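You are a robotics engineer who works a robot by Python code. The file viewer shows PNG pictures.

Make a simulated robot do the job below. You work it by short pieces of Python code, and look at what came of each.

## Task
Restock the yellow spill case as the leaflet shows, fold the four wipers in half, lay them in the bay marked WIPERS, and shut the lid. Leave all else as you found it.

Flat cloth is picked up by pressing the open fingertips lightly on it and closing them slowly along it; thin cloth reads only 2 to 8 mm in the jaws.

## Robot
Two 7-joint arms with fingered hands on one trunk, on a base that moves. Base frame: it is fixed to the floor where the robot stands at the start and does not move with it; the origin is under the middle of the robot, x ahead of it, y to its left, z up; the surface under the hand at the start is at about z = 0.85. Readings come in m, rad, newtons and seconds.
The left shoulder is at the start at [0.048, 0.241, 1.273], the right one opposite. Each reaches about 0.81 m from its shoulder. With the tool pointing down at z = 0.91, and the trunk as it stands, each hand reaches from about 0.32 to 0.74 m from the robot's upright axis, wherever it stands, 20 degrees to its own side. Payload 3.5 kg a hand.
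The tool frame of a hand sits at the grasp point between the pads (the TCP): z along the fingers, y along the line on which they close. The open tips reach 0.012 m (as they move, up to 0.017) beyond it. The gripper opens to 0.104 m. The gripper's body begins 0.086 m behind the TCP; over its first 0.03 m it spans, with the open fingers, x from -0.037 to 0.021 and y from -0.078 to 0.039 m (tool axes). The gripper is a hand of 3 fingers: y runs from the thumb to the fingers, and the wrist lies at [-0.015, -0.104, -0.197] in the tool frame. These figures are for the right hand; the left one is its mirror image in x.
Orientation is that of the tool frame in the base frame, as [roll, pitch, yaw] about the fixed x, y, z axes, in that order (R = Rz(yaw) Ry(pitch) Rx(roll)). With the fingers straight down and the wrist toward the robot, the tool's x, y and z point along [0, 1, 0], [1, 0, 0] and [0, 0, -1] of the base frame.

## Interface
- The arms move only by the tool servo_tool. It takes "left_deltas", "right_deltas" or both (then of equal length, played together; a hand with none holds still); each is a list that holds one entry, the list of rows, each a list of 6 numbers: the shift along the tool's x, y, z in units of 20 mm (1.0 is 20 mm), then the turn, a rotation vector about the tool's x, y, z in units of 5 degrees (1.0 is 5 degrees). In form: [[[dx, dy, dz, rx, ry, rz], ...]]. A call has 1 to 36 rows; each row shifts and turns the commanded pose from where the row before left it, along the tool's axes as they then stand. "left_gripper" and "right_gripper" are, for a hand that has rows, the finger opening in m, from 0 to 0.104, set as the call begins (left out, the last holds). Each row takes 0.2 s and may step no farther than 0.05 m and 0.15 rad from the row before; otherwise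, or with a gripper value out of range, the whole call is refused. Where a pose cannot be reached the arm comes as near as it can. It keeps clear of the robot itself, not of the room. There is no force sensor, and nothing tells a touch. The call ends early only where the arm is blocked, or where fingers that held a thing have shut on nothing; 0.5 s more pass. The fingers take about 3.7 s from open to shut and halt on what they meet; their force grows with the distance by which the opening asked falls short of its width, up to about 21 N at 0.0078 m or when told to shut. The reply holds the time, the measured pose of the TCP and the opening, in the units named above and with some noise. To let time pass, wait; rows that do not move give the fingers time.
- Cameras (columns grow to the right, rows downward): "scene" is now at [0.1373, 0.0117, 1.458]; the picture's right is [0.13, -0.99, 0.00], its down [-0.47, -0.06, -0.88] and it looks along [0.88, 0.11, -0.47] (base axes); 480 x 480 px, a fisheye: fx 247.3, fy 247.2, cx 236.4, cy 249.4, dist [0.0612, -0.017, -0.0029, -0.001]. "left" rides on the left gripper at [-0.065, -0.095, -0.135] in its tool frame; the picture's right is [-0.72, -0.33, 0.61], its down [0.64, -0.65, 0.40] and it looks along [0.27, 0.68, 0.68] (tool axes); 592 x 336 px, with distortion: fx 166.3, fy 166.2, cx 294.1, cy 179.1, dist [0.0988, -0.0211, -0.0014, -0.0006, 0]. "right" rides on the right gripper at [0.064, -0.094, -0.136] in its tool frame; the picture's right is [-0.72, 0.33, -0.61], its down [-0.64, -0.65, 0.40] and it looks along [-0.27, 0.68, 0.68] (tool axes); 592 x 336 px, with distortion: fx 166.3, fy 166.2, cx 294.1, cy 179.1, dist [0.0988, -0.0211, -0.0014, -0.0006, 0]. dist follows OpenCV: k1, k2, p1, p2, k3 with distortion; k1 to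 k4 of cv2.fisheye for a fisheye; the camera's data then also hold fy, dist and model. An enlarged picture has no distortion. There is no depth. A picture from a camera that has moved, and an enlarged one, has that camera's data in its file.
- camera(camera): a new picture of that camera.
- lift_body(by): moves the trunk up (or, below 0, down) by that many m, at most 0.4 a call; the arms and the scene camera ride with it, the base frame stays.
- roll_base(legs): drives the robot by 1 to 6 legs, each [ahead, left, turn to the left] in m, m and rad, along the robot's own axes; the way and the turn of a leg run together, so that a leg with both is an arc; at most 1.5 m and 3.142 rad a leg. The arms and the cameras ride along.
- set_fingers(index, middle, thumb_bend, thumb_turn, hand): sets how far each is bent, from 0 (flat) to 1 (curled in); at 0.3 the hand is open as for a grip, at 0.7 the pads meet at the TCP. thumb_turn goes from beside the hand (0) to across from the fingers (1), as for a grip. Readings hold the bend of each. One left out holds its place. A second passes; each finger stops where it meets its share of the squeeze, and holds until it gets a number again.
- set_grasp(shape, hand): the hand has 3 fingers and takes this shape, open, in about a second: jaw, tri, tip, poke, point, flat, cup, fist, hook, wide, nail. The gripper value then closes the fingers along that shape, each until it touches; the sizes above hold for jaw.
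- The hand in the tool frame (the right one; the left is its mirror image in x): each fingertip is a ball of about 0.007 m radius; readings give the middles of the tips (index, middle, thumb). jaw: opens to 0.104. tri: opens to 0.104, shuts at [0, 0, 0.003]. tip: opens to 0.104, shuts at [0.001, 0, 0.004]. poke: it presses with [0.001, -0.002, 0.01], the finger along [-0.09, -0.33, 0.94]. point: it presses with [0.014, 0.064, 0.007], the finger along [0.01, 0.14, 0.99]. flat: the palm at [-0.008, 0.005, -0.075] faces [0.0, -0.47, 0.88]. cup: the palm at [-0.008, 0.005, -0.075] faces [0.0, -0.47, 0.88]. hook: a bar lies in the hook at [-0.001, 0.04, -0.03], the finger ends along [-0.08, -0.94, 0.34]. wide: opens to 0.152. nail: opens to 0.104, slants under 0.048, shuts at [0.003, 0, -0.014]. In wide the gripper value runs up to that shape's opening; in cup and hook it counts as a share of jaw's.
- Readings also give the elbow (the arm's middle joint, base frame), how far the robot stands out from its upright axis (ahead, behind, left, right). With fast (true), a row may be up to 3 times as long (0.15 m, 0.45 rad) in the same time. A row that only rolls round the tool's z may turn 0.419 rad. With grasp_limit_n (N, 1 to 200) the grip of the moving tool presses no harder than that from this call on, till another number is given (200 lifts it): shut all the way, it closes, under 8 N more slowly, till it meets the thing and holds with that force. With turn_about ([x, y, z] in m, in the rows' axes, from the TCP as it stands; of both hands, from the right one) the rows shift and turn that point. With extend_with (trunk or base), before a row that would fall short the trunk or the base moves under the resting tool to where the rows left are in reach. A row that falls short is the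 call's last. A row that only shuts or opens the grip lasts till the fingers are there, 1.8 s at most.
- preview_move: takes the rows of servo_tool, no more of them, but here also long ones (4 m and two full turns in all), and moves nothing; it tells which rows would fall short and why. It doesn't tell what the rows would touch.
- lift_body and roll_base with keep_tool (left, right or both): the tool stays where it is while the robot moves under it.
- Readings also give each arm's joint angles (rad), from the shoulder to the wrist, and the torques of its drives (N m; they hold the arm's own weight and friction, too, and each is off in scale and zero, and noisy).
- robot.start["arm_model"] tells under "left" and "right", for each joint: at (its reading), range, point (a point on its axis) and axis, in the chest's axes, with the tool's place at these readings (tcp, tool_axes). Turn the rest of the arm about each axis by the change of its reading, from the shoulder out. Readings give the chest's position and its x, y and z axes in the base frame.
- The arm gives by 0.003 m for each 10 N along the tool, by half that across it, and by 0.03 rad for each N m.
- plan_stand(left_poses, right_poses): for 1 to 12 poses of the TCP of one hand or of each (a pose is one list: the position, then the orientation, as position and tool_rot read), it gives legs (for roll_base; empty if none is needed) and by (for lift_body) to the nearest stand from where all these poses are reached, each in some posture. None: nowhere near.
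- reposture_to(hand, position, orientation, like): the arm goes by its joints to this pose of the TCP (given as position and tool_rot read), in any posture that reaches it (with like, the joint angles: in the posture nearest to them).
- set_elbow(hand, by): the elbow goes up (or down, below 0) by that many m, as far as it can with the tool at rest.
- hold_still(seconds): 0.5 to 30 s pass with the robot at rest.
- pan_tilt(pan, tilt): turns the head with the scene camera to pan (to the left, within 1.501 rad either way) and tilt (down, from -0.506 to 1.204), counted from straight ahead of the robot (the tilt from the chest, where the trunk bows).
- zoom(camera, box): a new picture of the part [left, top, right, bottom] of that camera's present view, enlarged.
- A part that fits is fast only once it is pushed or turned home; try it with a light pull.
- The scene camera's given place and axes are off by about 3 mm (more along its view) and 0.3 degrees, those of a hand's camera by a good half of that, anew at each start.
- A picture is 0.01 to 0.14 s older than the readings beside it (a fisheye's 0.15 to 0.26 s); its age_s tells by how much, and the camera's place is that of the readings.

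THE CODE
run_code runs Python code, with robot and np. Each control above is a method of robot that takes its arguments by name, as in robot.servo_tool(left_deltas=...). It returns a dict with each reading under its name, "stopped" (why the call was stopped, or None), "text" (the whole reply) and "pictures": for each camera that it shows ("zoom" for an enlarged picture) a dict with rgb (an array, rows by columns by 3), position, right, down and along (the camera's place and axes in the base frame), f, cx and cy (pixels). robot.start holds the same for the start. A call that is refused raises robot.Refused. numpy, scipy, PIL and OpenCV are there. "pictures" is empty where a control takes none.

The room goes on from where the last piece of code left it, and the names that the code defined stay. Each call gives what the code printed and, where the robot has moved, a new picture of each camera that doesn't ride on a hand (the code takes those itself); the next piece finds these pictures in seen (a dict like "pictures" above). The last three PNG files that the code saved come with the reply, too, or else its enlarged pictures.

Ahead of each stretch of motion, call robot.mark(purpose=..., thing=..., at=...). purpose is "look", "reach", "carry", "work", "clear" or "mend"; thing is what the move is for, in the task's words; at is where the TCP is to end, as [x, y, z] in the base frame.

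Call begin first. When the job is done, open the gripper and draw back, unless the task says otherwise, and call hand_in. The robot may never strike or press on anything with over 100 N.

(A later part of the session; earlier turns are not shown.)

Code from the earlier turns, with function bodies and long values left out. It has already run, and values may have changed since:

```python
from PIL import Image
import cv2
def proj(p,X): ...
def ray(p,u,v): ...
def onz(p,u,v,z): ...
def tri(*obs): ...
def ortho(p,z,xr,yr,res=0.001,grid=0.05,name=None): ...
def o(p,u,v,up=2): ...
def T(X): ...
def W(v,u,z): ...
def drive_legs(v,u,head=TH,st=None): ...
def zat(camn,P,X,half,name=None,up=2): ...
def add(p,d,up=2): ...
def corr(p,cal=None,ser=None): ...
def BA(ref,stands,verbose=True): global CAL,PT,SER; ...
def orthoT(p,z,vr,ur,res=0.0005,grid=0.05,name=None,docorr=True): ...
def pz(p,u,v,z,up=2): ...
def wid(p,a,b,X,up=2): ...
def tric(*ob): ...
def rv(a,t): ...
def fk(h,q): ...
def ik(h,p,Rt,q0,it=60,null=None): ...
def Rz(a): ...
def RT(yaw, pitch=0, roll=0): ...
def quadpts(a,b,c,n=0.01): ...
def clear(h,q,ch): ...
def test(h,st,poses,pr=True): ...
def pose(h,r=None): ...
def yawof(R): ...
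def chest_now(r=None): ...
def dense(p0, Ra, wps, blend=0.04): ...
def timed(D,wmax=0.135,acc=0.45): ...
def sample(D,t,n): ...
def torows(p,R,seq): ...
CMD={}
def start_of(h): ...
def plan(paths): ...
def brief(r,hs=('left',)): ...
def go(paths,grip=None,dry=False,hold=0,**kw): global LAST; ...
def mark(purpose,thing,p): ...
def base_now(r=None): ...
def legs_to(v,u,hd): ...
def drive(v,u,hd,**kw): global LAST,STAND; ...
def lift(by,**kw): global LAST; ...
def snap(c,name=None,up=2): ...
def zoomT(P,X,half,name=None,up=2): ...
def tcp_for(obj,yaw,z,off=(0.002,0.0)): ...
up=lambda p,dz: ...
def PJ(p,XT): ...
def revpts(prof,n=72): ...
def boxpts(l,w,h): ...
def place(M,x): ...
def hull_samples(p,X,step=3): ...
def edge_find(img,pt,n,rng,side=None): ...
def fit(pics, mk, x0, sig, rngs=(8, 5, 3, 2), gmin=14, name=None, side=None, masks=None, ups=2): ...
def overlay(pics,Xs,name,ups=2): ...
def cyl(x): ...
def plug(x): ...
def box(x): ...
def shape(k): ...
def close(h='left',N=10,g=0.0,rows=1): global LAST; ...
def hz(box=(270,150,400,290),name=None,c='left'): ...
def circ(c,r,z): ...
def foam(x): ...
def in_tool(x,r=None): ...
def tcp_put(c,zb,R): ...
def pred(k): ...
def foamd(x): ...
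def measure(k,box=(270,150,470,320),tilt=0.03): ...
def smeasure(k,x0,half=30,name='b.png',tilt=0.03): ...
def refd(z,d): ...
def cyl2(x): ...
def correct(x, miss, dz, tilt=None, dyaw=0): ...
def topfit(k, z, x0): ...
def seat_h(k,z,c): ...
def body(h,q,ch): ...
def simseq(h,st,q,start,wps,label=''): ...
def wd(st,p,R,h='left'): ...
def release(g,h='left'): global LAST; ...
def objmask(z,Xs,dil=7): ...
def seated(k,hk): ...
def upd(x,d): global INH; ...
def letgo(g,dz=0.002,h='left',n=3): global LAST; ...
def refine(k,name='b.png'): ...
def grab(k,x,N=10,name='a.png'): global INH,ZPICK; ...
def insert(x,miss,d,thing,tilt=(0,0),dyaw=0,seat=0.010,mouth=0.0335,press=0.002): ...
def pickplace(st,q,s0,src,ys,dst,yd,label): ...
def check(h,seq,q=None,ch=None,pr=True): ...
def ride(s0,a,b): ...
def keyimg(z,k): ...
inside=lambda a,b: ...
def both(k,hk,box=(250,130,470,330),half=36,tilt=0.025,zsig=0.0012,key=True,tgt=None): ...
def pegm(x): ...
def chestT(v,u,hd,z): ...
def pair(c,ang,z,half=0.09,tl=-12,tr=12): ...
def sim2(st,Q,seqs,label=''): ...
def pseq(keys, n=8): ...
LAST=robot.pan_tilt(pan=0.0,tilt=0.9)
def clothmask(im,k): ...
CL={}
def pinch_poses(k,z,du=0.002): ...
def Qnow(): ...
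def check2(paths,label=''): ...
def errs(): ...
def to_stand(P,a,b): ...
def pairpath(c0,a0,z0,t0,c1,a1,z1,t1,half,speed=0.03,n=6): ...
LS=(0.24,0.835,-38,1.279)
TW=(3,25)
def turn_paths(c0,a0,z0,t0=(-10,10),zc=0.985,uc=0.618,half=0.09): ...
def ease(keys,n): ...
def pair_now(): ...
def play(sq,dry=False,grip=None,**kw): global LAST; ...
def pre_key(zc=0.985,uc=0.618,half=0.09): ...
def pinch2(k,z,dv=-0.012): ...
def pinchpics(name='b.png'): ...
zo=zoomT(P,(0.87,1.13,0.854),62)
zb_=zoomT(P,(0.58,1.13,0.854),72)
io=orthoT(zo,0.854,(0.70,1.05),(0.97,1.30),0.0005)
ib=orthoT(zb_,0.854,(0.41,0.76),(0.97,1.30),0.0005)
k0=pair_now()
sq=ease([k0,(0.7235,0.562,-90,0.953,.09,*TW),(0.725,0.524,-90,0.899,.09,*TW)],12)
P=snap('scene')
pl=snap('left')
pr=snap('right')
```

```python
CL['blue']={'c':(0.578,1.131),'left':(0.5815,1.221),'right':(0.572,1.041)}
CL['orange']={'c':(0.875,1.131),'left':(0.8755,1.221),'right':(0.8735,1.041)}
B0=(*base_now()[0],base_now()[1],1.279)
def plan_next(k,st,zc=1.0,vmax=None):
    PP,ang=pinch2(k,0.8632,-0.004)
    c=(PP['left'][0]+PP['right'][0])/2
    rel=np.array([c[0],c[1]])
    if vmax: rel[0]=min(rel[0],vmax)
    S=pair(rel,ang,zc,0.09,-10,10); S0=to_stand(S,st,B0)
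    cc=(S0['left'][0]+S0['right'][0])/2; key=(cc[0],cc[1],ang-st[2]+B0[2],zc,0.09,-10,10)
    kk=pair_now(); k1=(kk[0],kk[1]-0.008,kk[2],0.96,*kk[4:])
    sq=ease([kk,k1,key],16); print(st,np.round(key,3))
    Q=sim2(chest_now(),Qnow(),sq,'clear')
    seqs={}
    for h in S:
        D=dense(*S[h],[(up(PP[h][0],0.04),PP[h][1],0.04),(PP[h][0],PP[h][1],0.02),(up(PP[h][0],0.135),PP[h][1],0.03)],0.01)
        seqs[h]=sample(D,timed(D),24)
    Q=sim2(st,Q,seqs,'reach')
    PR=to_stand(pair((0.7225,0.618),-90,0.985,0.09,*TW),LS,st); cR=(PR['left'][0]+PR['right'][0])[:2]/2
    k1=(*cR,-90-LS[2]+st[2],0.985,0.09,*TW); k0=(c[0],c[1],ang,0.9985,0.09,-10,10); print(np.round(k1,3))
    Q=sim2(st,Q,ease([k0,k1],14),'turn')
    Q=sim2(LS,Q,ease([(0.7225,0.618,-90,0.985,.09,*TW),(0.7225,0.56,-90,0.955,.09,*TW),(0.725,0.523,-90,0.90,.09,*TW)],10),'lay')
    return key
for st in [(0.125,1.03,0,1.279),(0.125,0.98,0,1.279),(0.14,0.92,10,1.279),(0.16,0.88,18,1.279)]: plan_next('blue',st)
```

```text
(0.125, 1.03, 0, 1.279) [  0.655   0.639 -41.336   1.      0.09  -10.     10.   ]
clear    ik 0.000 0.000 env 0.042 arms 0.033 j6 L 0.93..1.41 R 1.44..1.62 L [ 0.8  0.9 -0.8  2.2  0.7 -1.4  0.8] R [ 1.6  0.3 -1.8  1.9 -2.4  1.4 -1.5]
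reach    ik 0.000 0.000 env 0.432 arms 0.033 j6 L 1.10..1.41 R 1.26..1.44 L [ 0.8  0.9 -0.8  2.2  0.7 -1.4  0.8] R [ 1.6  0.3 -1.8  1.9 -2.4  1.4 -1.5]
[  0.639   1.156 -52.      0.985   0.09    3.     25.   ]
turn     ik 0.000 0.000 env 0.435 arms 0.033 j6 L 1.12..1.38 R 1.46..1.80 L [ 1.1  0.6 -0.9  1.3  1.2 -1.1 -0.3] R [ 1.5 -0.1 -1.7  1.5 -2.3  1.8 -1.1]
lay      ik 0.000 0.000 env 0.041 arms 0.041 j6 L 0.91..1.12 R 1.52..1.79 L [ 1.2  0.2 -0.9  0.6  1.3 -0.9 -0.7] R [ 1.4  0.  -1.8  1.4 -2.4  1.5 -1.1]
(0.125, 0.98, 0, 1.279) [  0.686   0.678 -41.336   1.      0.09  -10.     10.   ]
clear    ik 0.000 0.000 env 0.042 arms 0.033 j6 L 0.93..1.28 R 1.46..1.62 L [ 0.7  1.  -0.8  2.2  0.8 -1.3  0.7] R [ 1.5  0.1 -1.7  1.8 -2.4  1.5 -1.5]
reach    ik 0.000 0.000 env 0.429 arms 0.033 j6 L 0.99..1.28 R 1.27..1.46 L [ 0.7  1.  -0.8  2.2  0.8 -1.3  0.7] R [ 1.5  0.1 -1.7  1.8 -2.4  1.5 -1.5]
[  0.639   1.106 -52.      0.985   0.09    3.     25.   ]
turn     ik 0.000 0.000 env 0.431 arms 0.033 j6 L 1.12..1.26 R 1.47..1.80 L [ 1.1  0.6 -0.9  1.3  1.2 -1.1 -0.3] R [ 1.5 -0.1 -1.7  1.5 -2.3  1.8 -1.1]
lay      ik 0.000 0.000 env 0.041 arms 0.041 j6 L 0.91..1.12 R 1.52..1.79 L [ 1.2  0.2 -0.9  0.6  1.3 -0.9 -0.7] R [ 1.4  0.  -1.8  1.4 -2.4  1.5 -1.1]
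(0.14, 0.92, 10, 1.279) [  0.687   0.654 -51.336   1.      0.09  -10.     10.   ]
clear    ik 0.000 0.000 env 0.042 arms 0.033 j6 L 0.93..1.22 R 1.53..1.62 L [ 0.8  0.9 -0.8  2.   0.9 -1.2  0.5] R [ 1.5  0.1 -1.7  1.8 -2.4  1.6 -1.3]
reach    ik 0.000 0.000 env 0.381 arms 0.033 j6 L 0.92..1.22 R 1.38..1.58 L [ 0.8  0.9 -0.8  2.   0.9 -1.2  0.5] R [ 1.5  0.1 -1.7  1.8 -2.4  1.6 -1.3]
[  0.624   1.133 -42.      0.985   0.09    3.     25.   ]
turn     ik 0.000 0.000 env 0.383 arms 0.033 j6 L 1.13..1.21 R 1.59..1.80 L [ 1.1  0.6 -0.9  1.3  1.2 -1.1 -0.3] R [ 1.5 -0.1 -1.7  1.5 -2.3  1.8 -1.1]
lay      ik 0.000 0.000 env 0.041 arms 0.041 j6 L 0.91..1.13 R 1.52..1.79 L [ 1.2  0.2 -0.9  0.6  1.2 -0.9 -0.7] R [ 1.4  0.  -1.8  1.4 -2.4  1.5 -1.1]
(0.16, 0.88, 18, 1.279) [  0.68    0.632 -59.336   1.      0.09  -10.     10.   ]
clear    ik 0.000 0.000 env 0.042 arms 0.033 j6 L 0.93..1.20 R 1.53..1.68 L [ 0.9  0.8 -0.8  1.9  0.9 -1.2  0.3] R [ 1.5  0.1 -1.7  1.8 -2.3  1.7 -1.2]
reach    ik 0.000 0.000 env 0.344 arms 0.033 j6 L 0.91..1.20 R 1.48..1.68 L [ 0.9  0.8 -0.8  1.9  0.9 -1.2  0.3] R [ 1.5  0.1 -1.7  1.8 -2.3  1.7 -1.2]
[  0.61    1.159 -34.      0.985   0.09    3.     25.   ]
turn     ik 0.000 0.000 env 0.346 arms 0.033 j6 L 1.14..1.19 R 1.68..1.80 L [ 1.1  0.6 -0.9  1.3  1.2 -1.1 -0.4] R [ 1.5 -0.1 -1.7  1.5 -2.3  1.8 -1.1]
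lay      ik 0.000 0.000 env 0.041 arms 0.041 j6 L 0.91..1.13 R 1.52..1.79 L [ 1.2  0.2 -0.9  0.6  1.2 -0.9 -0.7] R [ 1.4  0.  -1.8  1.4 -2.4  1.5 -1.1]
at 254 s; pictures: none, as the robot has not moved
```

```python
for st in [(0.24,0.835,20,1.279),(0.24,0.835,28,1.279),(0.22,0.835,25,1.279),(0.24,0.835,36,1.279)]: plan_next('blue',st)
for st in [(0.24,0.835,20,1.279),(0.24,0.92,14,1.279),(0.24,1.0,8,1.279)]: plan_next('orange',st,vmax=0.76)
```

```text
(0.24, 0.835, 20, 1.279) [  0.669   0.709 -61.336   1.      0.09  -10.     10.   ]
clear    ik 0.000 0.000 env 0.042 arms 0.033 j6 L 0.93..1.14 R 1.53..1.84 L [ 0.7  1.1 -0.7  2.1  1.1 -1.1  0.3] R [ 1.5 -0.1 -1.7  1.8 -2.3  1.8 -1.1]
reach    ik 0.000 0.000 env 0.299 arms 0.033 j6 L 0.81..1.09 R 1.61..1.83 L [ 0.7  1.1 -0.8  2.1  1.1 -1.1  0.3] R [ 1.5 -0.1 -1.7  1.8 -2.3  1.8 -1.1]
[  0.68    1.129 -32.      0.985   0.09    3.     25.   ]
turn     ik 0.000 0.000 env 0.298 arms 0.033 j6 L 1.09..1.14 R 1.80..1.83 L [ 1.1  0.6 -0.9  1.3  1.2 -1.1 -0.4] R [ 1.5 -0.1 -1.7  1.5 -2.3  1.8 -1.1]
lay      ik 0.000 0.000 env 0.041 arms 0.041 j6 L 0.92..1.14 R 1.52..1.79 L [ 1.2  0.1 -0.9  0.6  1.2 -0.9 -0.7] R [ 1.4  0.  -1.8  1.4 -2.4  1.5 -1.2]
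(0.24, 0.835, 28, 1.279) [  0.647   0.65  -69.336   1.      0.09  -10.     10.   ]
clear    ik 0.000 0.000 env 0.042 arms 0.033 j6 L 0.93..1.18 R 1.53..1.91 L [ 0.9  0.9 -0.8  1.9  1.1 -1.2  0.1] R [ 1.5  0.  -1.7  1.9 -2.3  1.9 -1. ]
reach    ik 0.000 0.000 env 0.281 arms 0.033 j6 L 0.89..1.18 R 1.69..1.91 L [ 0.9  0.9 -0.8  1.9  1.  -1.2  0.1] R [ 1.5  0.  -1.7  1.9 -2.3  1.9 -1. ]
[  0.634   1.188 -24.      0.985   0.09    3.     25.   ]
turn     ik 0.000 0.000 env 0.283 arms 0.033 j6 L 1.14..1.18 R 1.80..1.90 L [ 1.1  0.6 -0.9  1.3  1.2 -1.1 -0.4] R [ 1.5 -0.1 -1.7  1.5 -2.3  1.8 -1.1]
lay      ik 0.000 0.000 env 0.041 arms 0.041 j6 L 0.92..1.14 R 1.52..1.79 L [ 1.2  0.1 -0.9  0.6  1.2 -0.9 -0.7] R [ 1.4  0.  -1.8  1.4 -2.4  1.5 -1.1]
(0.22, 0.835, 25, 1.279) [  0.665   0.654 -66.336   1.      0.09  -10.     10.   ]
clear    ik 0.000 0.000 env 0.042 arms 0.033 j6 L 0.93..1.17 R 1.53..1.84 L [ 0.9  0.9 -0.8  1.9  1.  -1.2  0.2] R [ 1.5  0.  -1.7  1.8 -2.3  1.8 -1. ]
reach    ik 0.000 0.000 env 0.297 arms 0.033 j6 L 0.88..1.17 R 1.62..1.84 L [ 0.9  0.9 -0.8  1.9  1.  -1.2  0.2] R [ 1.5  0.  -1.7  1.8 -2.3  1.8 -1. ]
[  0.632   1.166 -27.      0.985   0.09    3.     25.   ]
turn     ik 0.000 0.000 env 0.298 arms 0.033 j6 L 1.14..1.17 R 1.80..1.84 L [ 1.1  0.6 -0.9  1.3  1.2 -1.1 -0.4] R [ 1.5 -0.1 -1.7  1.5 -2.3  1.8 -1.1]
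lay      ik 0.000 0.000 env 0.041 arms 0.041 j6 L 0.92..1.14 R 1.52..1.79 L [ 1.2  0.1 -0.9  0.6  1.2 -0.9 -0.7] R [ 1.4  0.  -1.8  1.4 -2.4  1.5 -1.1]
(0.24, 0.835, 36, 1.279) [  0.617   0.595 -77.336   1.      0.09  -10.     10.   ]
clear    ik 0.000 0.000 env 0.042 arms 0.033 j6 L 0.93..1.22 R 1.53..1.98 L [ 1.   0.6 -0.9  1.8  1.  -1.2  0.1] R [ 1.5  0.2 -1.7  2.  -2.3  2.  -0.9]
reach    ik 0.000 0.000 env 0.270 arms 0.033 j6 L 0.94..1.22 R 1.75..1.98 L [ 1.   0.6 -0.9  1.8  1.  -1.2  0. ] R [ 1.5  0.2 -1.7  2.  -2.3  2.  -0.9]
[  0.582   1.239 -16.      0.985   0.09    3.     25.   ]
turn     ik 0.000 0.000 env 0.274 arms 0.033 j6 L 1.15..1.21 R 1.80..1.97 L [ 1.1  0.6 -0.9  1.3  1.2 -1.1 -0.4] R [ 1.5 -0.1 -1.7  1.5 -2.3  1.8 -1.1]
lay      ik 0.000 0.000 env 0.041 arms 0.041 j6 L 0.92..1.14 R 1.52..1.79 L [ 1.2  0.1 -0.9  0.6  1.2 -0.9 -0.7] R [ 1.4  0.  -1.8  1.4 -2.4  1.5 -1.1]
(0.24, 0.835, 20, 1.279) [  0.767   0.549 -58.951   1.      0.09  -10.     10.   ]
clear    ik 0.000 0.000 env 0.026 arms 0.033 j6 L 0.93..1.13 R 1.39..1.62 L [ 1.1  0.5 -0.9  1.3  1.  -1.1  0. ] R [ 1.5  0.1 -1.7  1.3 -2.3  1.4 -1.6]
reach    ik 0.081 0.022 env 0.264 arms 0.019 j6 L 0.67..1.12 R 0.73..1.37 L [ 1.5  0.1 -1.5  0.4  1.7 -0.8 -0.4] R [ 1.6 -0.1 -1.9  0.7 -1.9  1.  -1.9]
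[  0.68    1.129 -32.      0.985   0.09    3.     25.   ]
turn     ik 0.022 0.000 env 0.276 arms 0.027 j6 L 0.80..0.88 R 1.03..1.57 L [ 1.4  0.7 -1.5  1.3  1.6 -0.8 -0.3] R [ 1.7 -0.2 -2.   1.5 -2.   1.6 -0.9]
lay      ik 0.000 0.000 env 0.041 arms 0.041 j6 L 0.75..0.80 R 1.33..1.55 L [ 1.3  0.2 -1.5  0.6  1.7 -0.8 -0.7] R [ 1.6 -0.  -2.1  1.4 -2.2  1.3 -1. ]
(0.24, 0.92, 14, 1.279) [  0.727   0.554 -52.951   1.      0.09  -10.     10.   ]
clear    ik 0.000 0.000 env 0.042 arms 0.033 j6 L 0.93..1.21 R 1.37..1.62 L [ 1.   0.6 -0.9  1.6  0.9 -1.2  0.3] R [ 1.6  0.2 -1.7  1.6 -2.3  1.4 -1.6]
reach    ik 1.858 0.000 env 0.263 arms 0.028 j6 L 0.64..1.99 R 0.84..1.36 L [ 2.9 -0.4 -0.9  0.1  1.5 -1.7 -3. ] R [ 1.5  0.1 -1.7  1.  -2.2  1.1 -1.9]
[  0.708   1.167 -38.      0.985   0.09    3.     25.   ]
turn     ik 1.811 0.000 env 0.266 arms 0.234 j6 L 1.55..1.99 R 1.14..1.79 L [ 2.9 -0.4 -0.5  0.1  1.7 -2.  -3. ] R [ 1.5 -0.1 -1.7  1.5 -2.3  1.8 -1. ]
lay      ik 1.862 0.000 env 0.211 arms 0.241 j6 L 1.58..1.99 R 1.51..1.77 L [ 2.9 -0.4 -0.4  0.1  1.8 -2.  -3. ] R [ 1.4  0.  -1.8  1.4 -2.4  1.5 -1.1]
(0.24, 1.0, 8, 1.279) [  0.696   0.551 -46.951   1.      0.09  -10.     10.   ]
clear    ik 0.000 0.000 env 0.042 arms 0.033 j6 L 0.93..1.31 R 1.31..1.62 L [ 1.   0.6 -0.9  1.8  0.7 -1.3  0.6] R [ 1.6  0.3 -1.7  1.7 -2.3  1.3 -1.6]
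reach    ik 0.000 0.000 env 0.275 arms 0.033 j6 L 0.79..1.30 R 0.81..1.30 L [ 1.2  0.3 -0.9  1.1  0.8 -1.1  0.3] R [ 1.6  0.2 -1.7  1.2 -2.2  1.1 -2. ]
[  0.731   1.196 -44.      0.985   0.09    3.     25.   ]
turn     ik 0.000 0.000 env 0.279 arms 0.033 j6 L 1.11..1.14 R 1.09..1.78 L [ 1.1  0.6 -0.9  1.3  1.2 -1.1 -0.4] R [ 1.5 -0.1 -1.7  1.5 -2.3  1.8 -1. ]
lay      ik 0.000 0.000 env 0.041 arms 0.041 j6 L 0.91..1.13 R 1.51..1.77 L [ 1.2  0.2 -0.9  0.6  1.2 -0.9 -0.7] R [ 1.4  0.  -1.8  1.4 -2.4  1.5 -1.1]
at 254 s; pictures: none, as the robot has not moved
```

```python
STB=(0.17,0.87,18,1.279)
key=plan_next('blue',STB)
kk=pair_now(); k1=(kk[0],kk[1]-0.007,kk[2],kk[3]+0.002,*kk[4:])
mark('clear','white wiper',pair(key[:2],*key[2:])['left'][0])
play(ease([kk,k1],4),grip={'left':0.022,'right':0.022})
k2=(kk[0],kk[1]-0.010,kk[2],0.95,*kk[4:])
s1=ease([k1,k2,key],12)
play(s1,grip={'left':0.05,'right':0.05})
P=snap('scene'); pl=snap('left'); pr=snap('right')
z1=zoomT(P,(0.72,0.57,0.88),58,'a.png')
Image.fromarray(cv2.resize(np.vstack([pl['rgb'],pr['rgb']]),None,fx=2,fy=2,interpolation=cv2.INTER_CUBIC)).save('b.png')
```

```text
(0.17, 0.87, 18, 1.279) [  0.683   0.646 -59.336   1.      0.09  -10.     10.   ]
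clear    ik 0.000 0.000 env 0.042 arms 0.033 j6 L 0.93..1.19 R 1.53..1.69 L [ 0.9  0.9 -0.8  1.9  1.  -1.2  0.3] R [ 1.5  0.1 -1.7  1.8 -2.3  1.7 -1.2]
reach    ik 0.000 0.000 env 0.339 arms 0.033 j6 L 0.89..1.18 R 1.49..1.69 L [ 0.9  0.9 -0.8  1.9  1.  -1.2  0.3] R [ 1.5  0.1 -1.7  1.8 -2.3  1.7 -1.2]
[  0.62    1.149 -34.      0.985   0.09    3.     25.   ]
turn     ik 0.000 0.000 env 0.340 arms 0.033 j6 L 1.14..1.18 R 1.70..1.80 L [ 1.1  0.6 -0.9  1.3  1.2 -1.1 -0.4] R [ 1.5 -0.1 -1.7  1.5 -2.3  1.8 -1.1]
lay      ik 0.000 0.000 env 0.041 arms 0.041 j6 L 0.91..1.13 R 1.52..1.79 L [ 1.2  0.2 -0.9  0.6  1.2 -0.9 -0.7] R [ 1.4  0.  -1.8  1.4 -2.4  1.5 -1.1]
t 255.4 stopped=None | left [0.8152 0.518  0.9014] yaw -86.9 zax [ 0.002 -0.001 -1.   ] open 0.0223 elbow [0.65 0.84 1.15] | right [0.6358 0.5179 0.9015] yaw -64.7 zax [ 0.001 -0.001 -1.   ] open 0.0234 elbow [0.36 0.45 1.18]
t 258.3 stopped=None | left [0.7602 0.6932 1.    ] yaw -69.2 zax [ 0.005 -0.002 -1.   ] open 0.0493 elbow [0.69 1.07 1.14] | right [0.6053 0.6011 1.0005] yaw -49.6 zax [ 0.005 -0.001 -1.   ] open 0.0504 elbow [0.37 0.44 1.23]
at 258 s; pictures: scene, a.png, b.png
```

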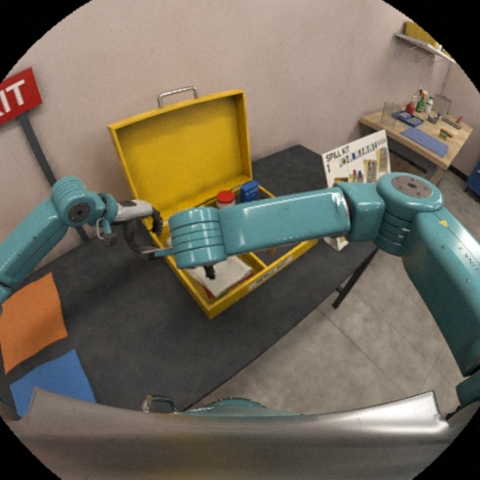

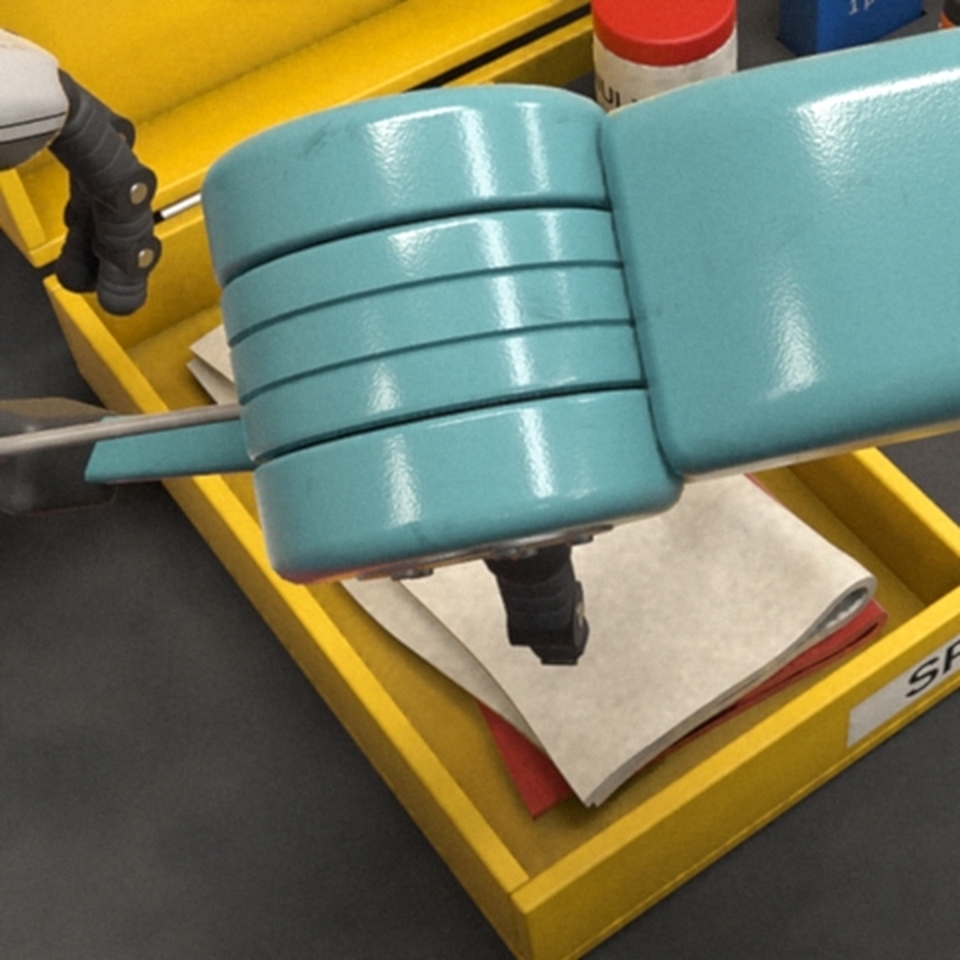

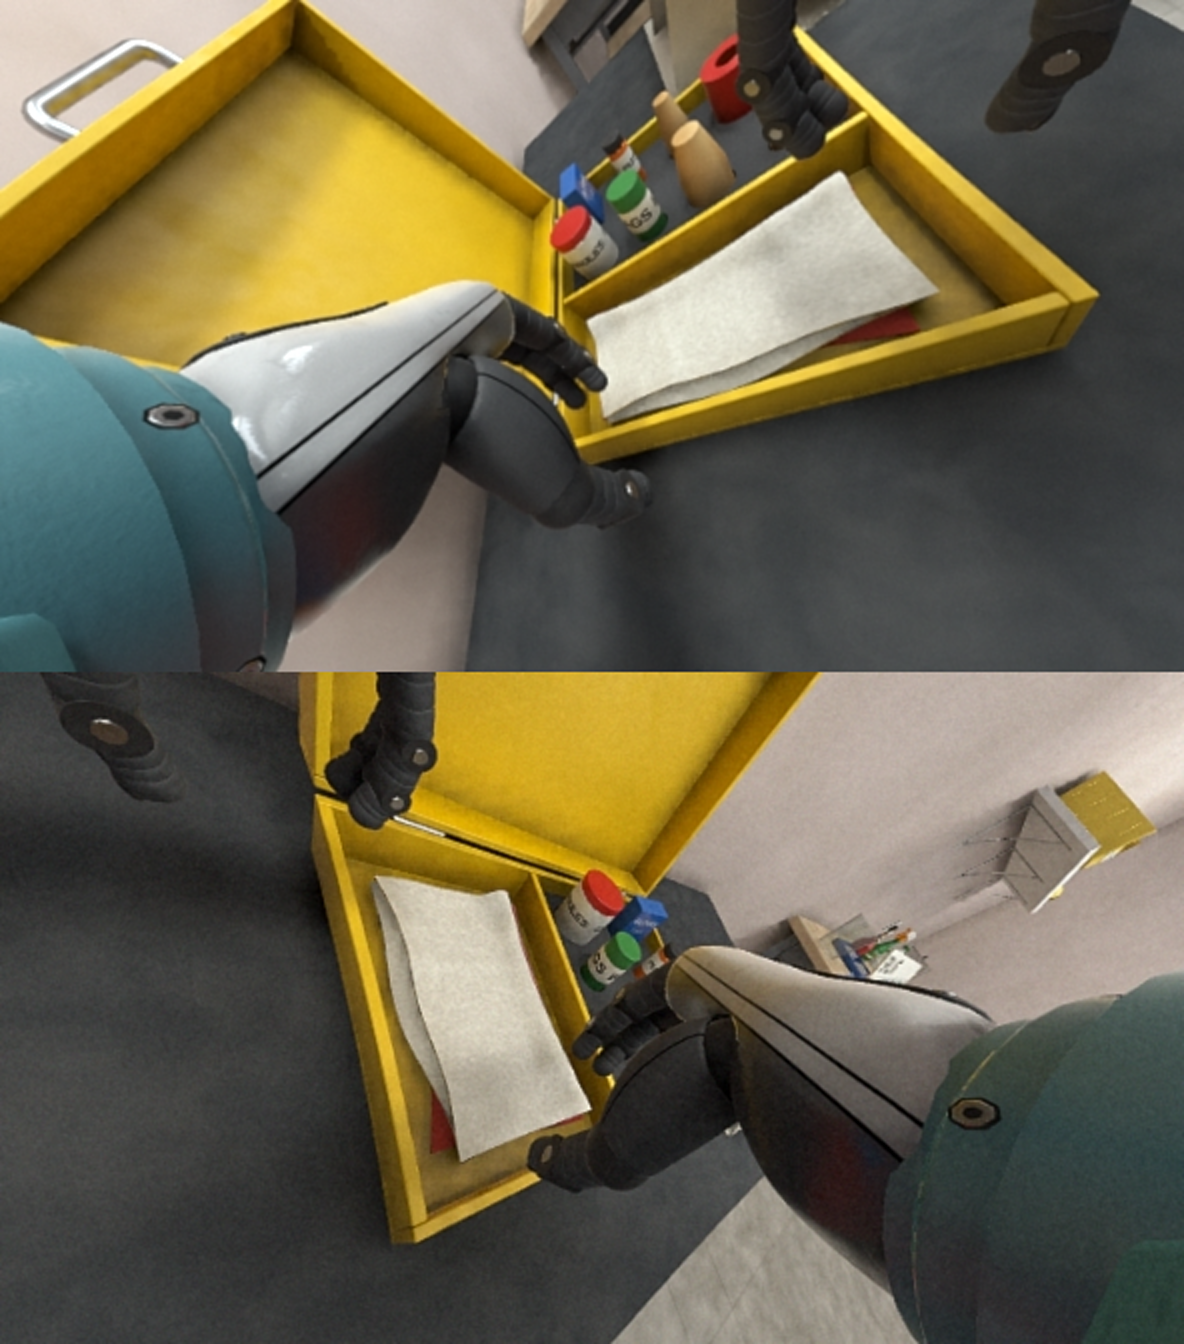

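```python
mark('reach','blue wiper',(0.578,1.222,0.863))
drive(*STB[:3])
P=snap('scene'); pl=snap('left'); pr=snap('right')
def hs(ims,name):
    n=min(i.shape[0] for i in ims); Image.fromarray(np.hstack([i[:n] for i in ims])).save(name)
zb_=zoomT(P,(0.58,1.13,0.854),72)
hs([orthoT(q,0.854,(0.41,0.76),(0.97,1.30),0.0005) for q in (zb_,pr)],'a.png')
hs([orthoT(q,0.854,(0.41,0.76),(0.97,1.30),0.0005) for q in (pl,)],'b.png')
zoomT(P,(0.72,0.57,0.88),45,'c.png')
```

```text
base (array([0.1709, 0.8703]), np.float64(17.174689645157105))
t 261.4 stopped=None | left [0.5826 1.2182 1.0001] yaw -13.8 zax [ 0. -0. -1.] open 0.0493 elbow [0.23 1.37 1.14] | right [0.5712 1.0384 1.    ] yaw 6.2 zax [ 0.004  0.    -1.   ] open 0.0504 elbow [0.57 0.75 1.23]
at 261 s; pictures: scene, a.png, b.png, c.png
```

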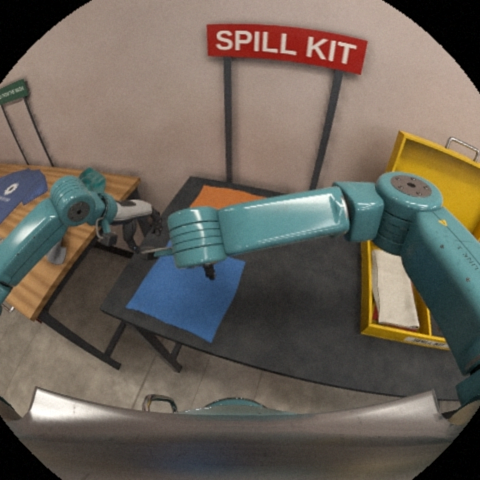

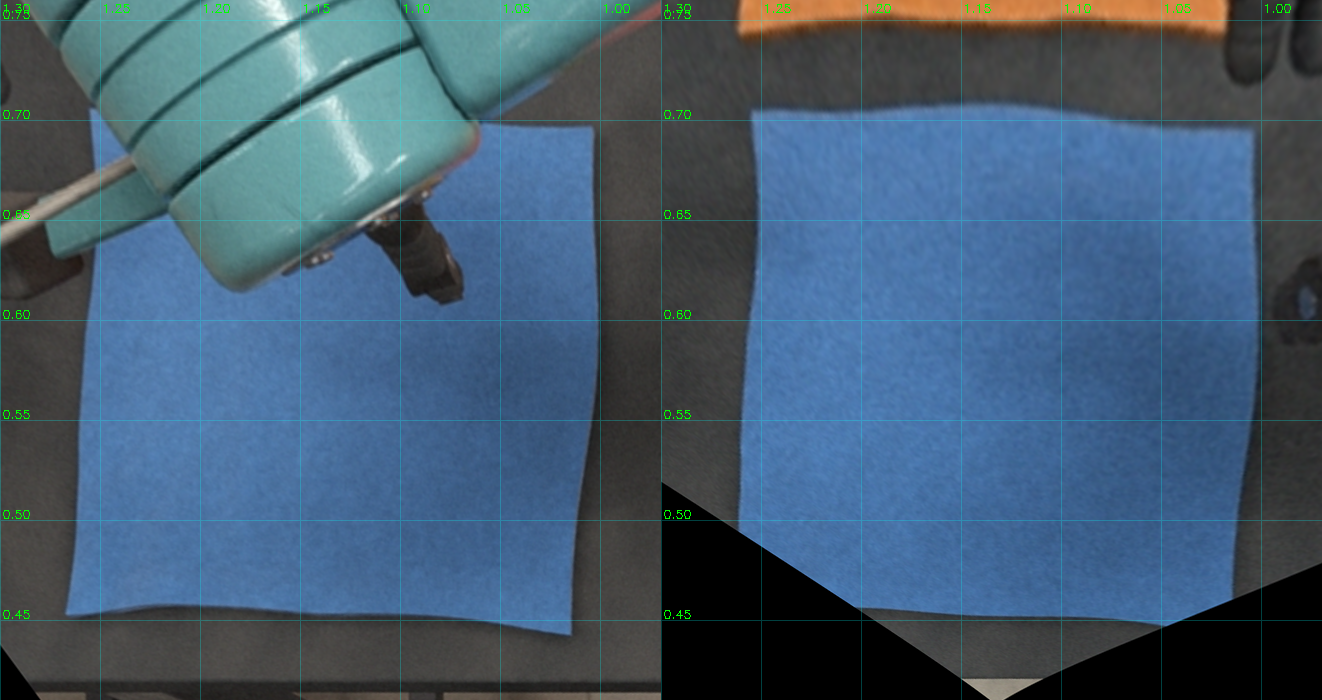

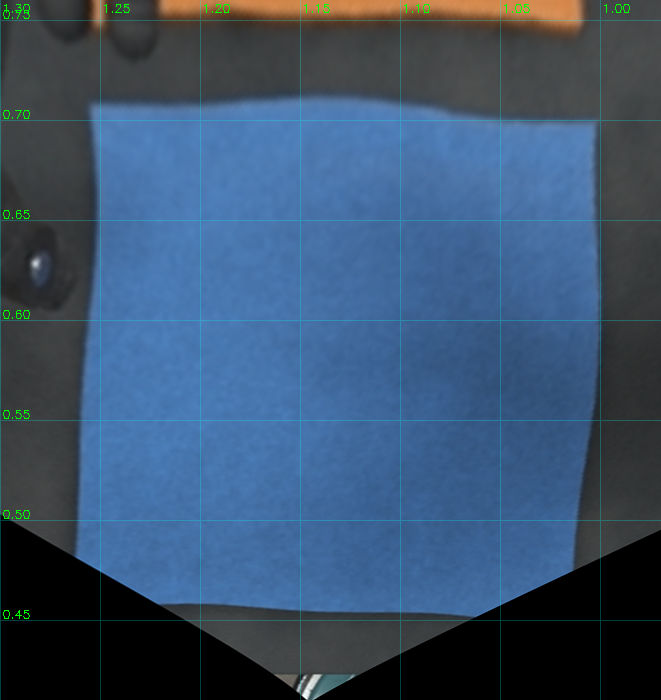

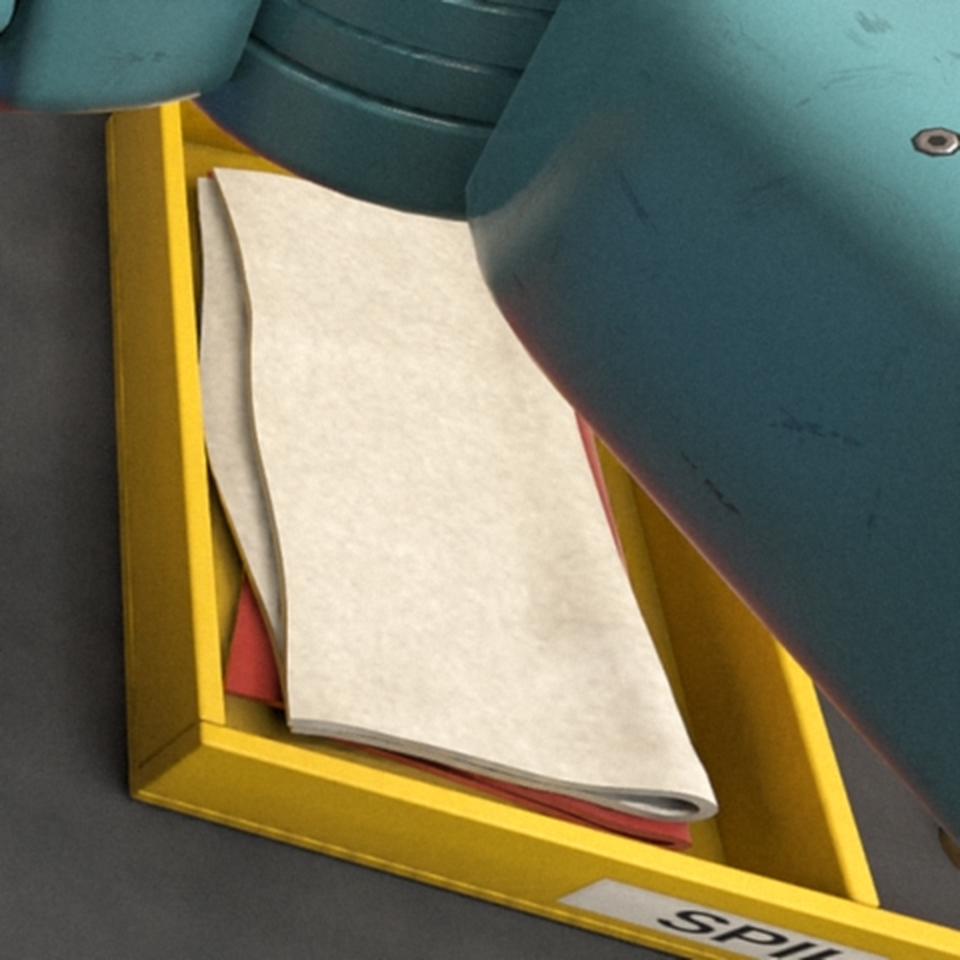

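```python
def pinch3(k,dv=-0.005):
    PP,ang=pinch2(k,0.8635,dv)
    return {'left':(PP['left'][0]+[0,0,-0.0007],RT(ang-10,0.7)),'right':(PP['right'][0],RT(ang+10,0.7))},ang
PP,ang=pinch3('blue')
paths={h:[(up(PP[h][0],0.01),PP[h][1],0.03,0.0),(PP[h][0],PP[h][1],0.006)] for h in PP}
check2(paths)
go(paths); errs()
print(LAST['left_fingertips'],LAST['right_fingertips'])
```

```text
ik 0.000 0.000 env 0.339 arms 0.033 j6 L 0.85..1.15 R 1.48..1.68 L [ 0.6  0.8 -0.9  1.7  0.8 -0.8  0.2] R [ 1.3 -0.  -1.9  1.5 -2.6  1.5 -1.1]
t 263.3 stopped=None | left [0.5764 1.2234 0.8643] yaw -13.1 zax [ 0.016 -0.002 -1.   ] open 0.0497 elbow [0.21 1.35 1.1 ] | right [0.5667 1.0432 0.8647] yaw 6.8 zax [ 0.01   0.003 -1.   ] open 0.0500 elbow [0.54 0.77 1.16]
left err [-0.0001  0.0001  0.0015]
right err [-0.0003 -0.0001  0.0012]
[[-0.0053, 0.0321, 0.0047], [0.0104, 0.032, 0.0034], [0.0001, -0.033, 0.0035]] [[0.0059, 0.0321, 0.0037], [-0.0115, 0.0322, 0.0046], [-0.0003, -0.0329, 0.0023]]
at 263 s; pictures: scene
```

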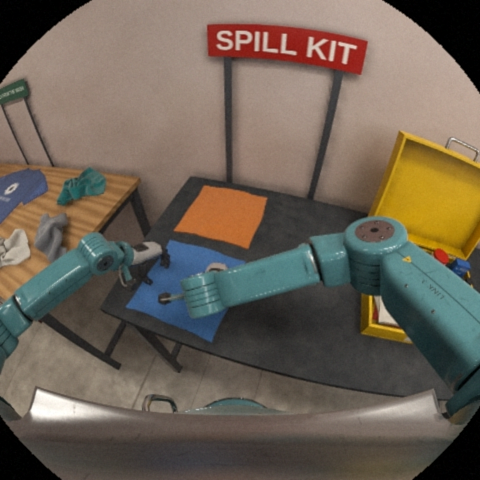

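```python
P=snap('scene'); zo=zoomT(P,(0.875,1.13,0.854),62); io=orthoT(zo,0.854,(0.70,1.05),(0.97,1.30),0.0005)
mark('work','blue wiper',PP['left'][0])
go({h:[(up(PP[h][0],-0.0009),PP[h][1],0.005)] for h in PP},grip={'left':0,'right':0},hold=12,grasp_limit_n=7.5); errs()
print(LAST['left_fingertips'],LAST['right_fingertips'])
P=snap('scene'); pl=snap('left'); pr=snap('right')
zb_=zoomT(P,(0.58,1.13,0.854),72)
hs([orthoT(q,0.854,(0.41,0.76),(0.97,1.30),0.0005) for q in (zb_,pr)],'a.png')
pinchpics()
hs([orthoT(pl,0.854,(0.41,0.76),(0.97,1.30),0.0005),io],'c.png')
```

```text
t 268.4 stopped=None | left [0.5776 1.2211 0.8653] yaw -13.3 zax [ 0.02  -0.003 -1.   ] open 0.0000 elbow [0.21 1.35 1.1 ] | right [0.5677 1.0442 0.8665] yaw 6.8 zax [ 0.013  0.007 -1.   ] open 0.0000 elbow [0.54 0.77 1.16]
left err [ 0.0011 -0.0022  0.0034]
right err [0.0007 0.001  0.0039]
[[-0.0059, 0.0077, 0.0035], [0.0126, 0.0058, 0.0055], [-0.0001, -0.0078, 0.0033]] [[0.0074, 0.0023, 0.0037], [-0.0113, 0.0033, 0.0058], [-0.0002, -0.0127, 0.0035]]
at 268 s; pictures: scene, a.png, b.png, c.png
```

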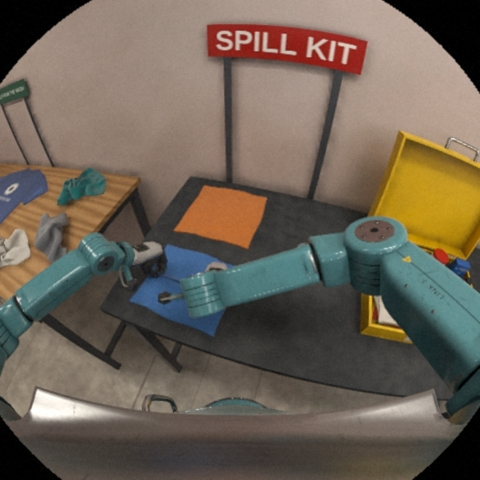

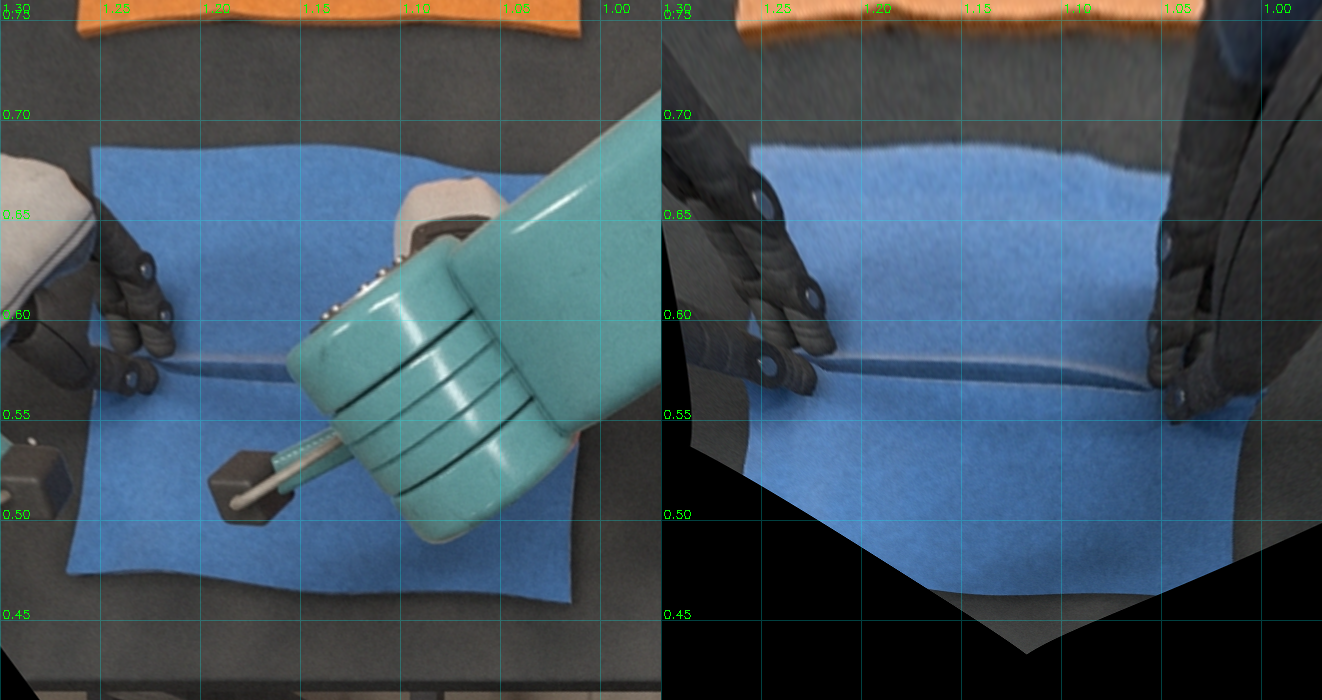

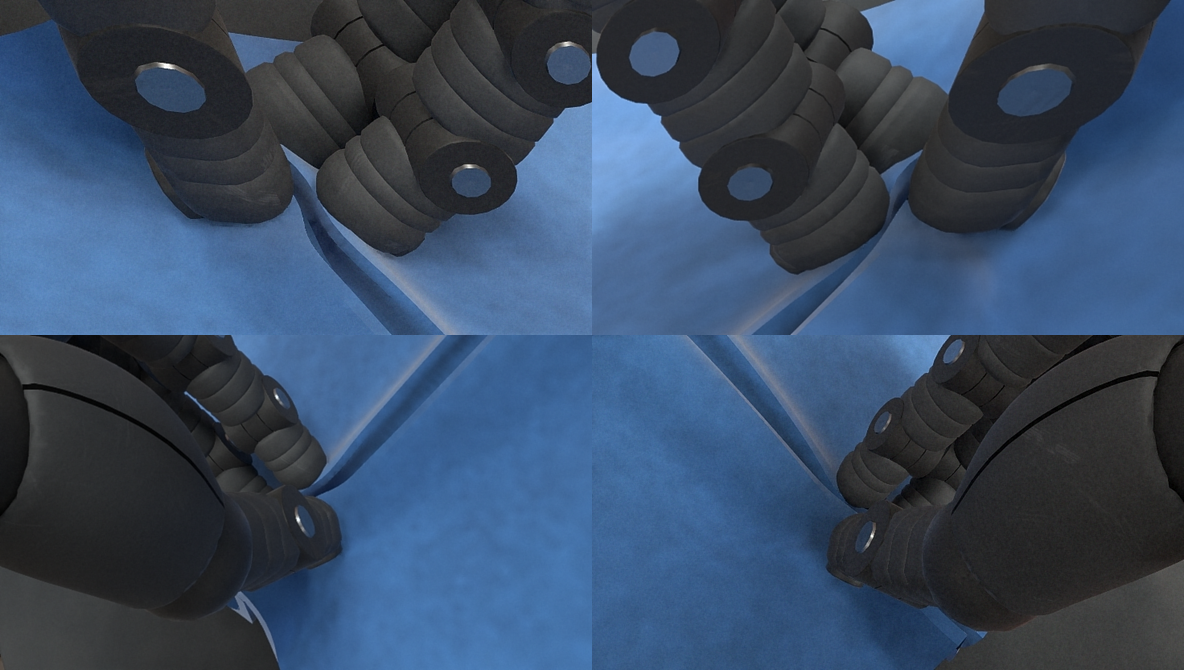

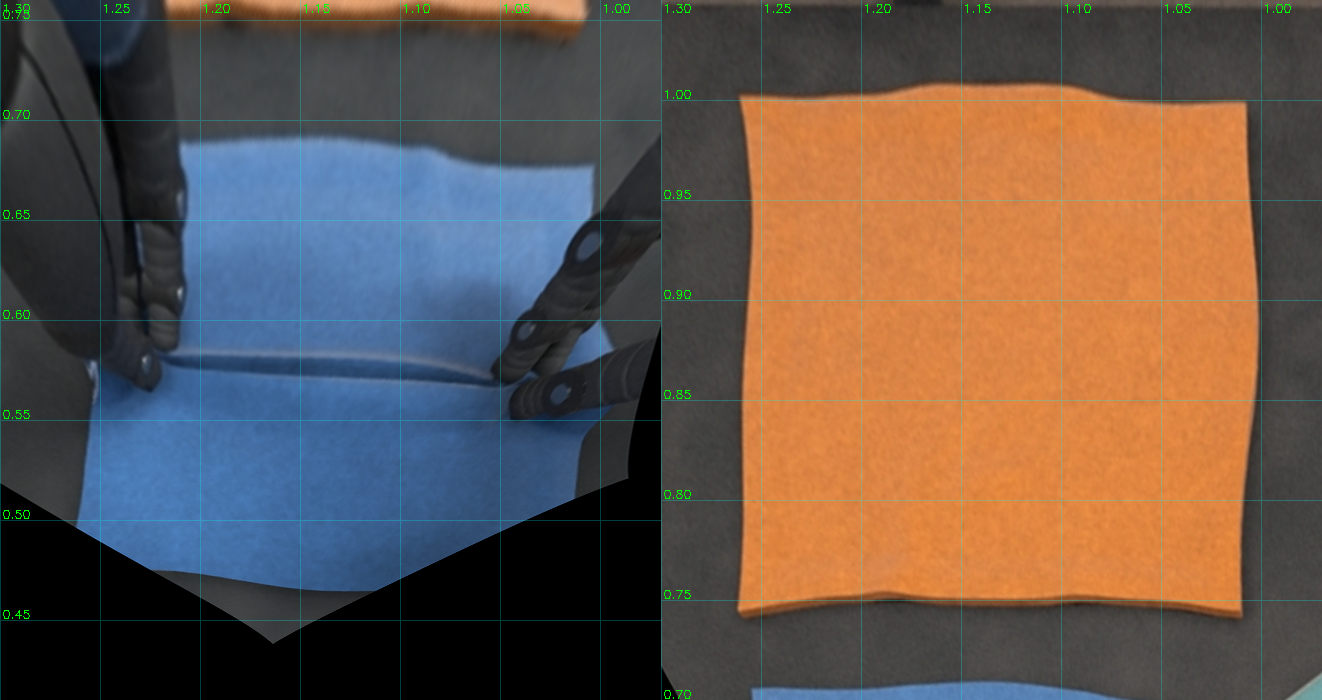

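```python
mark('work','blue wiper',up(PP['left'][0],0.012))
try:
    go({h:[(up(PP[h][0],0.012),PP[h][1],0.005)] for h in PP},grip={'left':0,'right':0},grasp_limit_n=18); errs()
except RuntimeError as e: print(e)
print(LAST['left_fingertips'],LAST['right_fingertips'])
for h in PP: CMD.setdefault(h,pose(h))
pinchpics()
pl=snap('left'); pr=snap('right')
hs([orthoT(q,0.854,(0.41,0.76),(0.97,1.30),0.0005) for q in (pl,pr)],'a.png')
```

```text
t 269.7 stopped=None | left [0.5767 1.2231 0.8748] yaw -13.1 zax [ 0.014 -0.001 -1.   ] open 0.0000 elbow [0.21 1.35 1.1 ] | right [0.5665 1.0432 0.8757] yaw 6.8 zax [ 0.011  0.001 -1.   ] open 0.0000 elbow [0.55 0.77 1.17]
left err [ 0.0002 -0.0001  0.    ]
right err [-0.0005 -0.0001  0.0002]
[[-0.0046, 0.0079, 0.0034], [0.0113, -0.0031, 0.0025], [-0.0003, 0.0006, -0.0003]] [[0.0065, 0.0009, 0.0035], [-0.0094, -0.002, 0.0033], [-0.002, -0.004, 0.0007]]
at 270 s; pictures: scene, b.png, a.png
```

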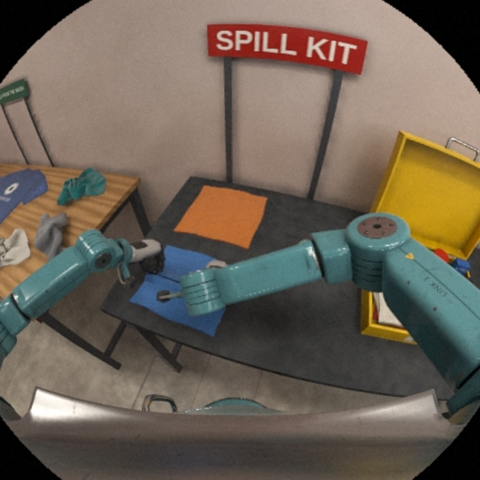

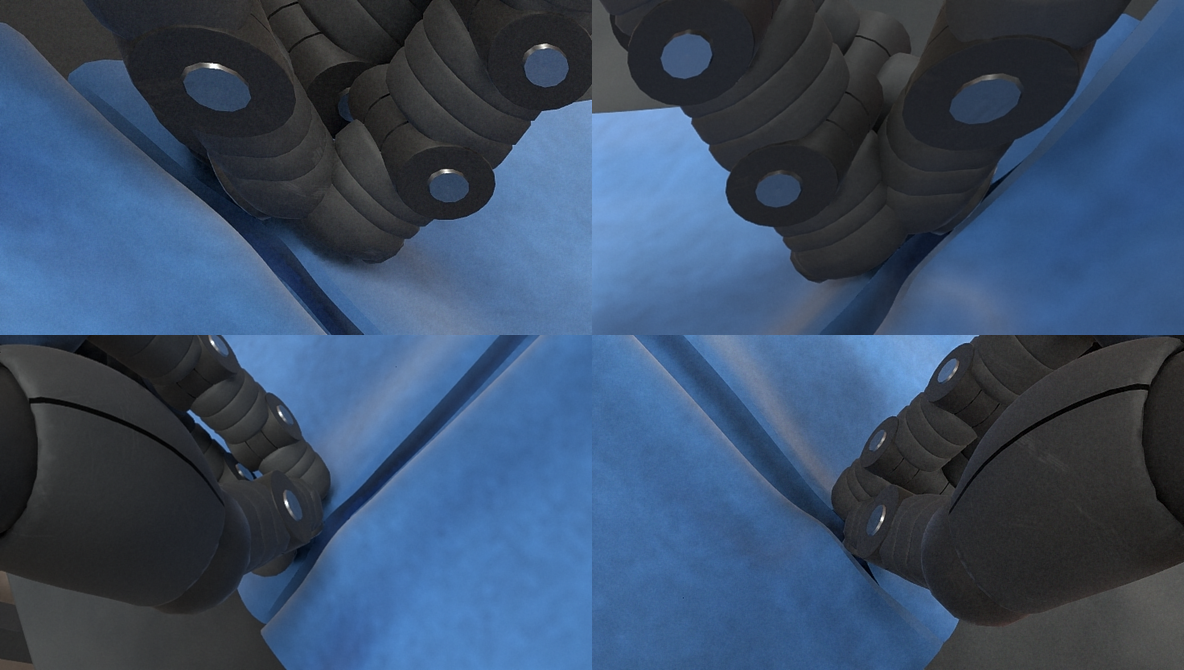

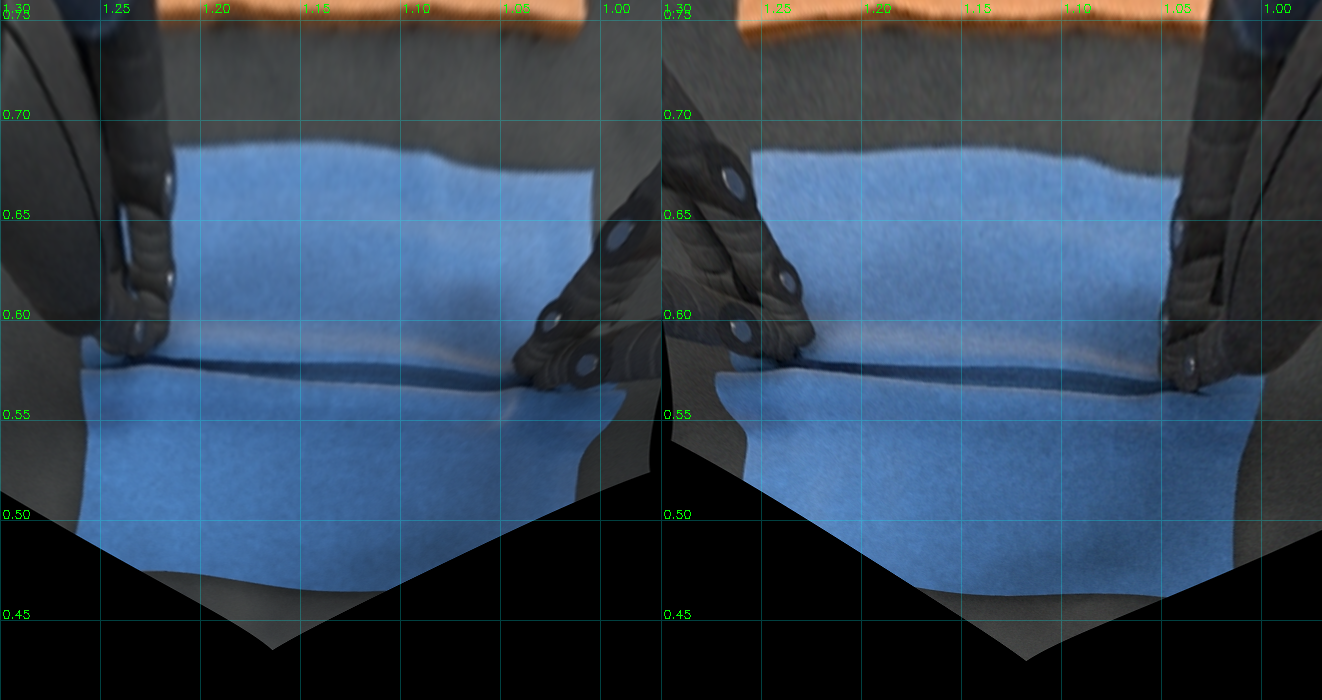

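```python
ang=-3.4
PP={'left':(np.array([0.5785,1.2232,0.8628]),RT(ang-10,0.7)),'right':(np.array([0.567,1.0433,0.8633]),RT(ang+10,0.7))}
mark('mend','blue wiper',PP['left'][0])
seq={h:[(up(PP[h][0],d),PP[h][1]) for d in (0.008,0.0055,0.005,0.005,0.005,0.005,0.005,0.005)] for h in PP}
play(seq,grip={'left':0.035,'right':0.035}); errs()
print(LAST['left_fingertips'],LAST['right_fingertips'])
pinchpics()
P=snap('scene'); pl=snap('left'); pr=snap('right')
hs([orthoT(q,0.854,(0.41,0.76),(0.97,1.30),0.0005) for q in (pl,pr)],'a.png')
zb_=zoomT(P,(0.58,1.13,0.854),72); orthoT(zb_,0.854,(0.41,0.76),(0.97,1.30),0.0005,name='c.png');
```

```text
t 271.4 stopped=None | left [0.5789 1.2231 0.8679] yaw -13.1 zax [ 0.014 -0.001 -1.   ] open 0.0346 elbow [0.21 1.35 1.1 ] | right [0.567  1.0431 0.8687] yaw 6.7 zax [ 0.011  0.001 -1.   ] open 0.0338 elbow [0.54 0.77 1.17]
left err [ 0.0004 -0.0001  0.0001]
right err [-0.     -0.0002  0.0004]
[[-0.0064, 0.0236, 0.0044], [0.0111, 0.0249, 0.0047], [-0.0004, -0.0249, 0.0032]] [[0.0062, 0.0244, 0.0035], [-0.0107, 0.024, 0.0035], [0.0, -0.0251, 0.0032]]
at 271 s; pictures: scene, b.png, a.png, c.png
```

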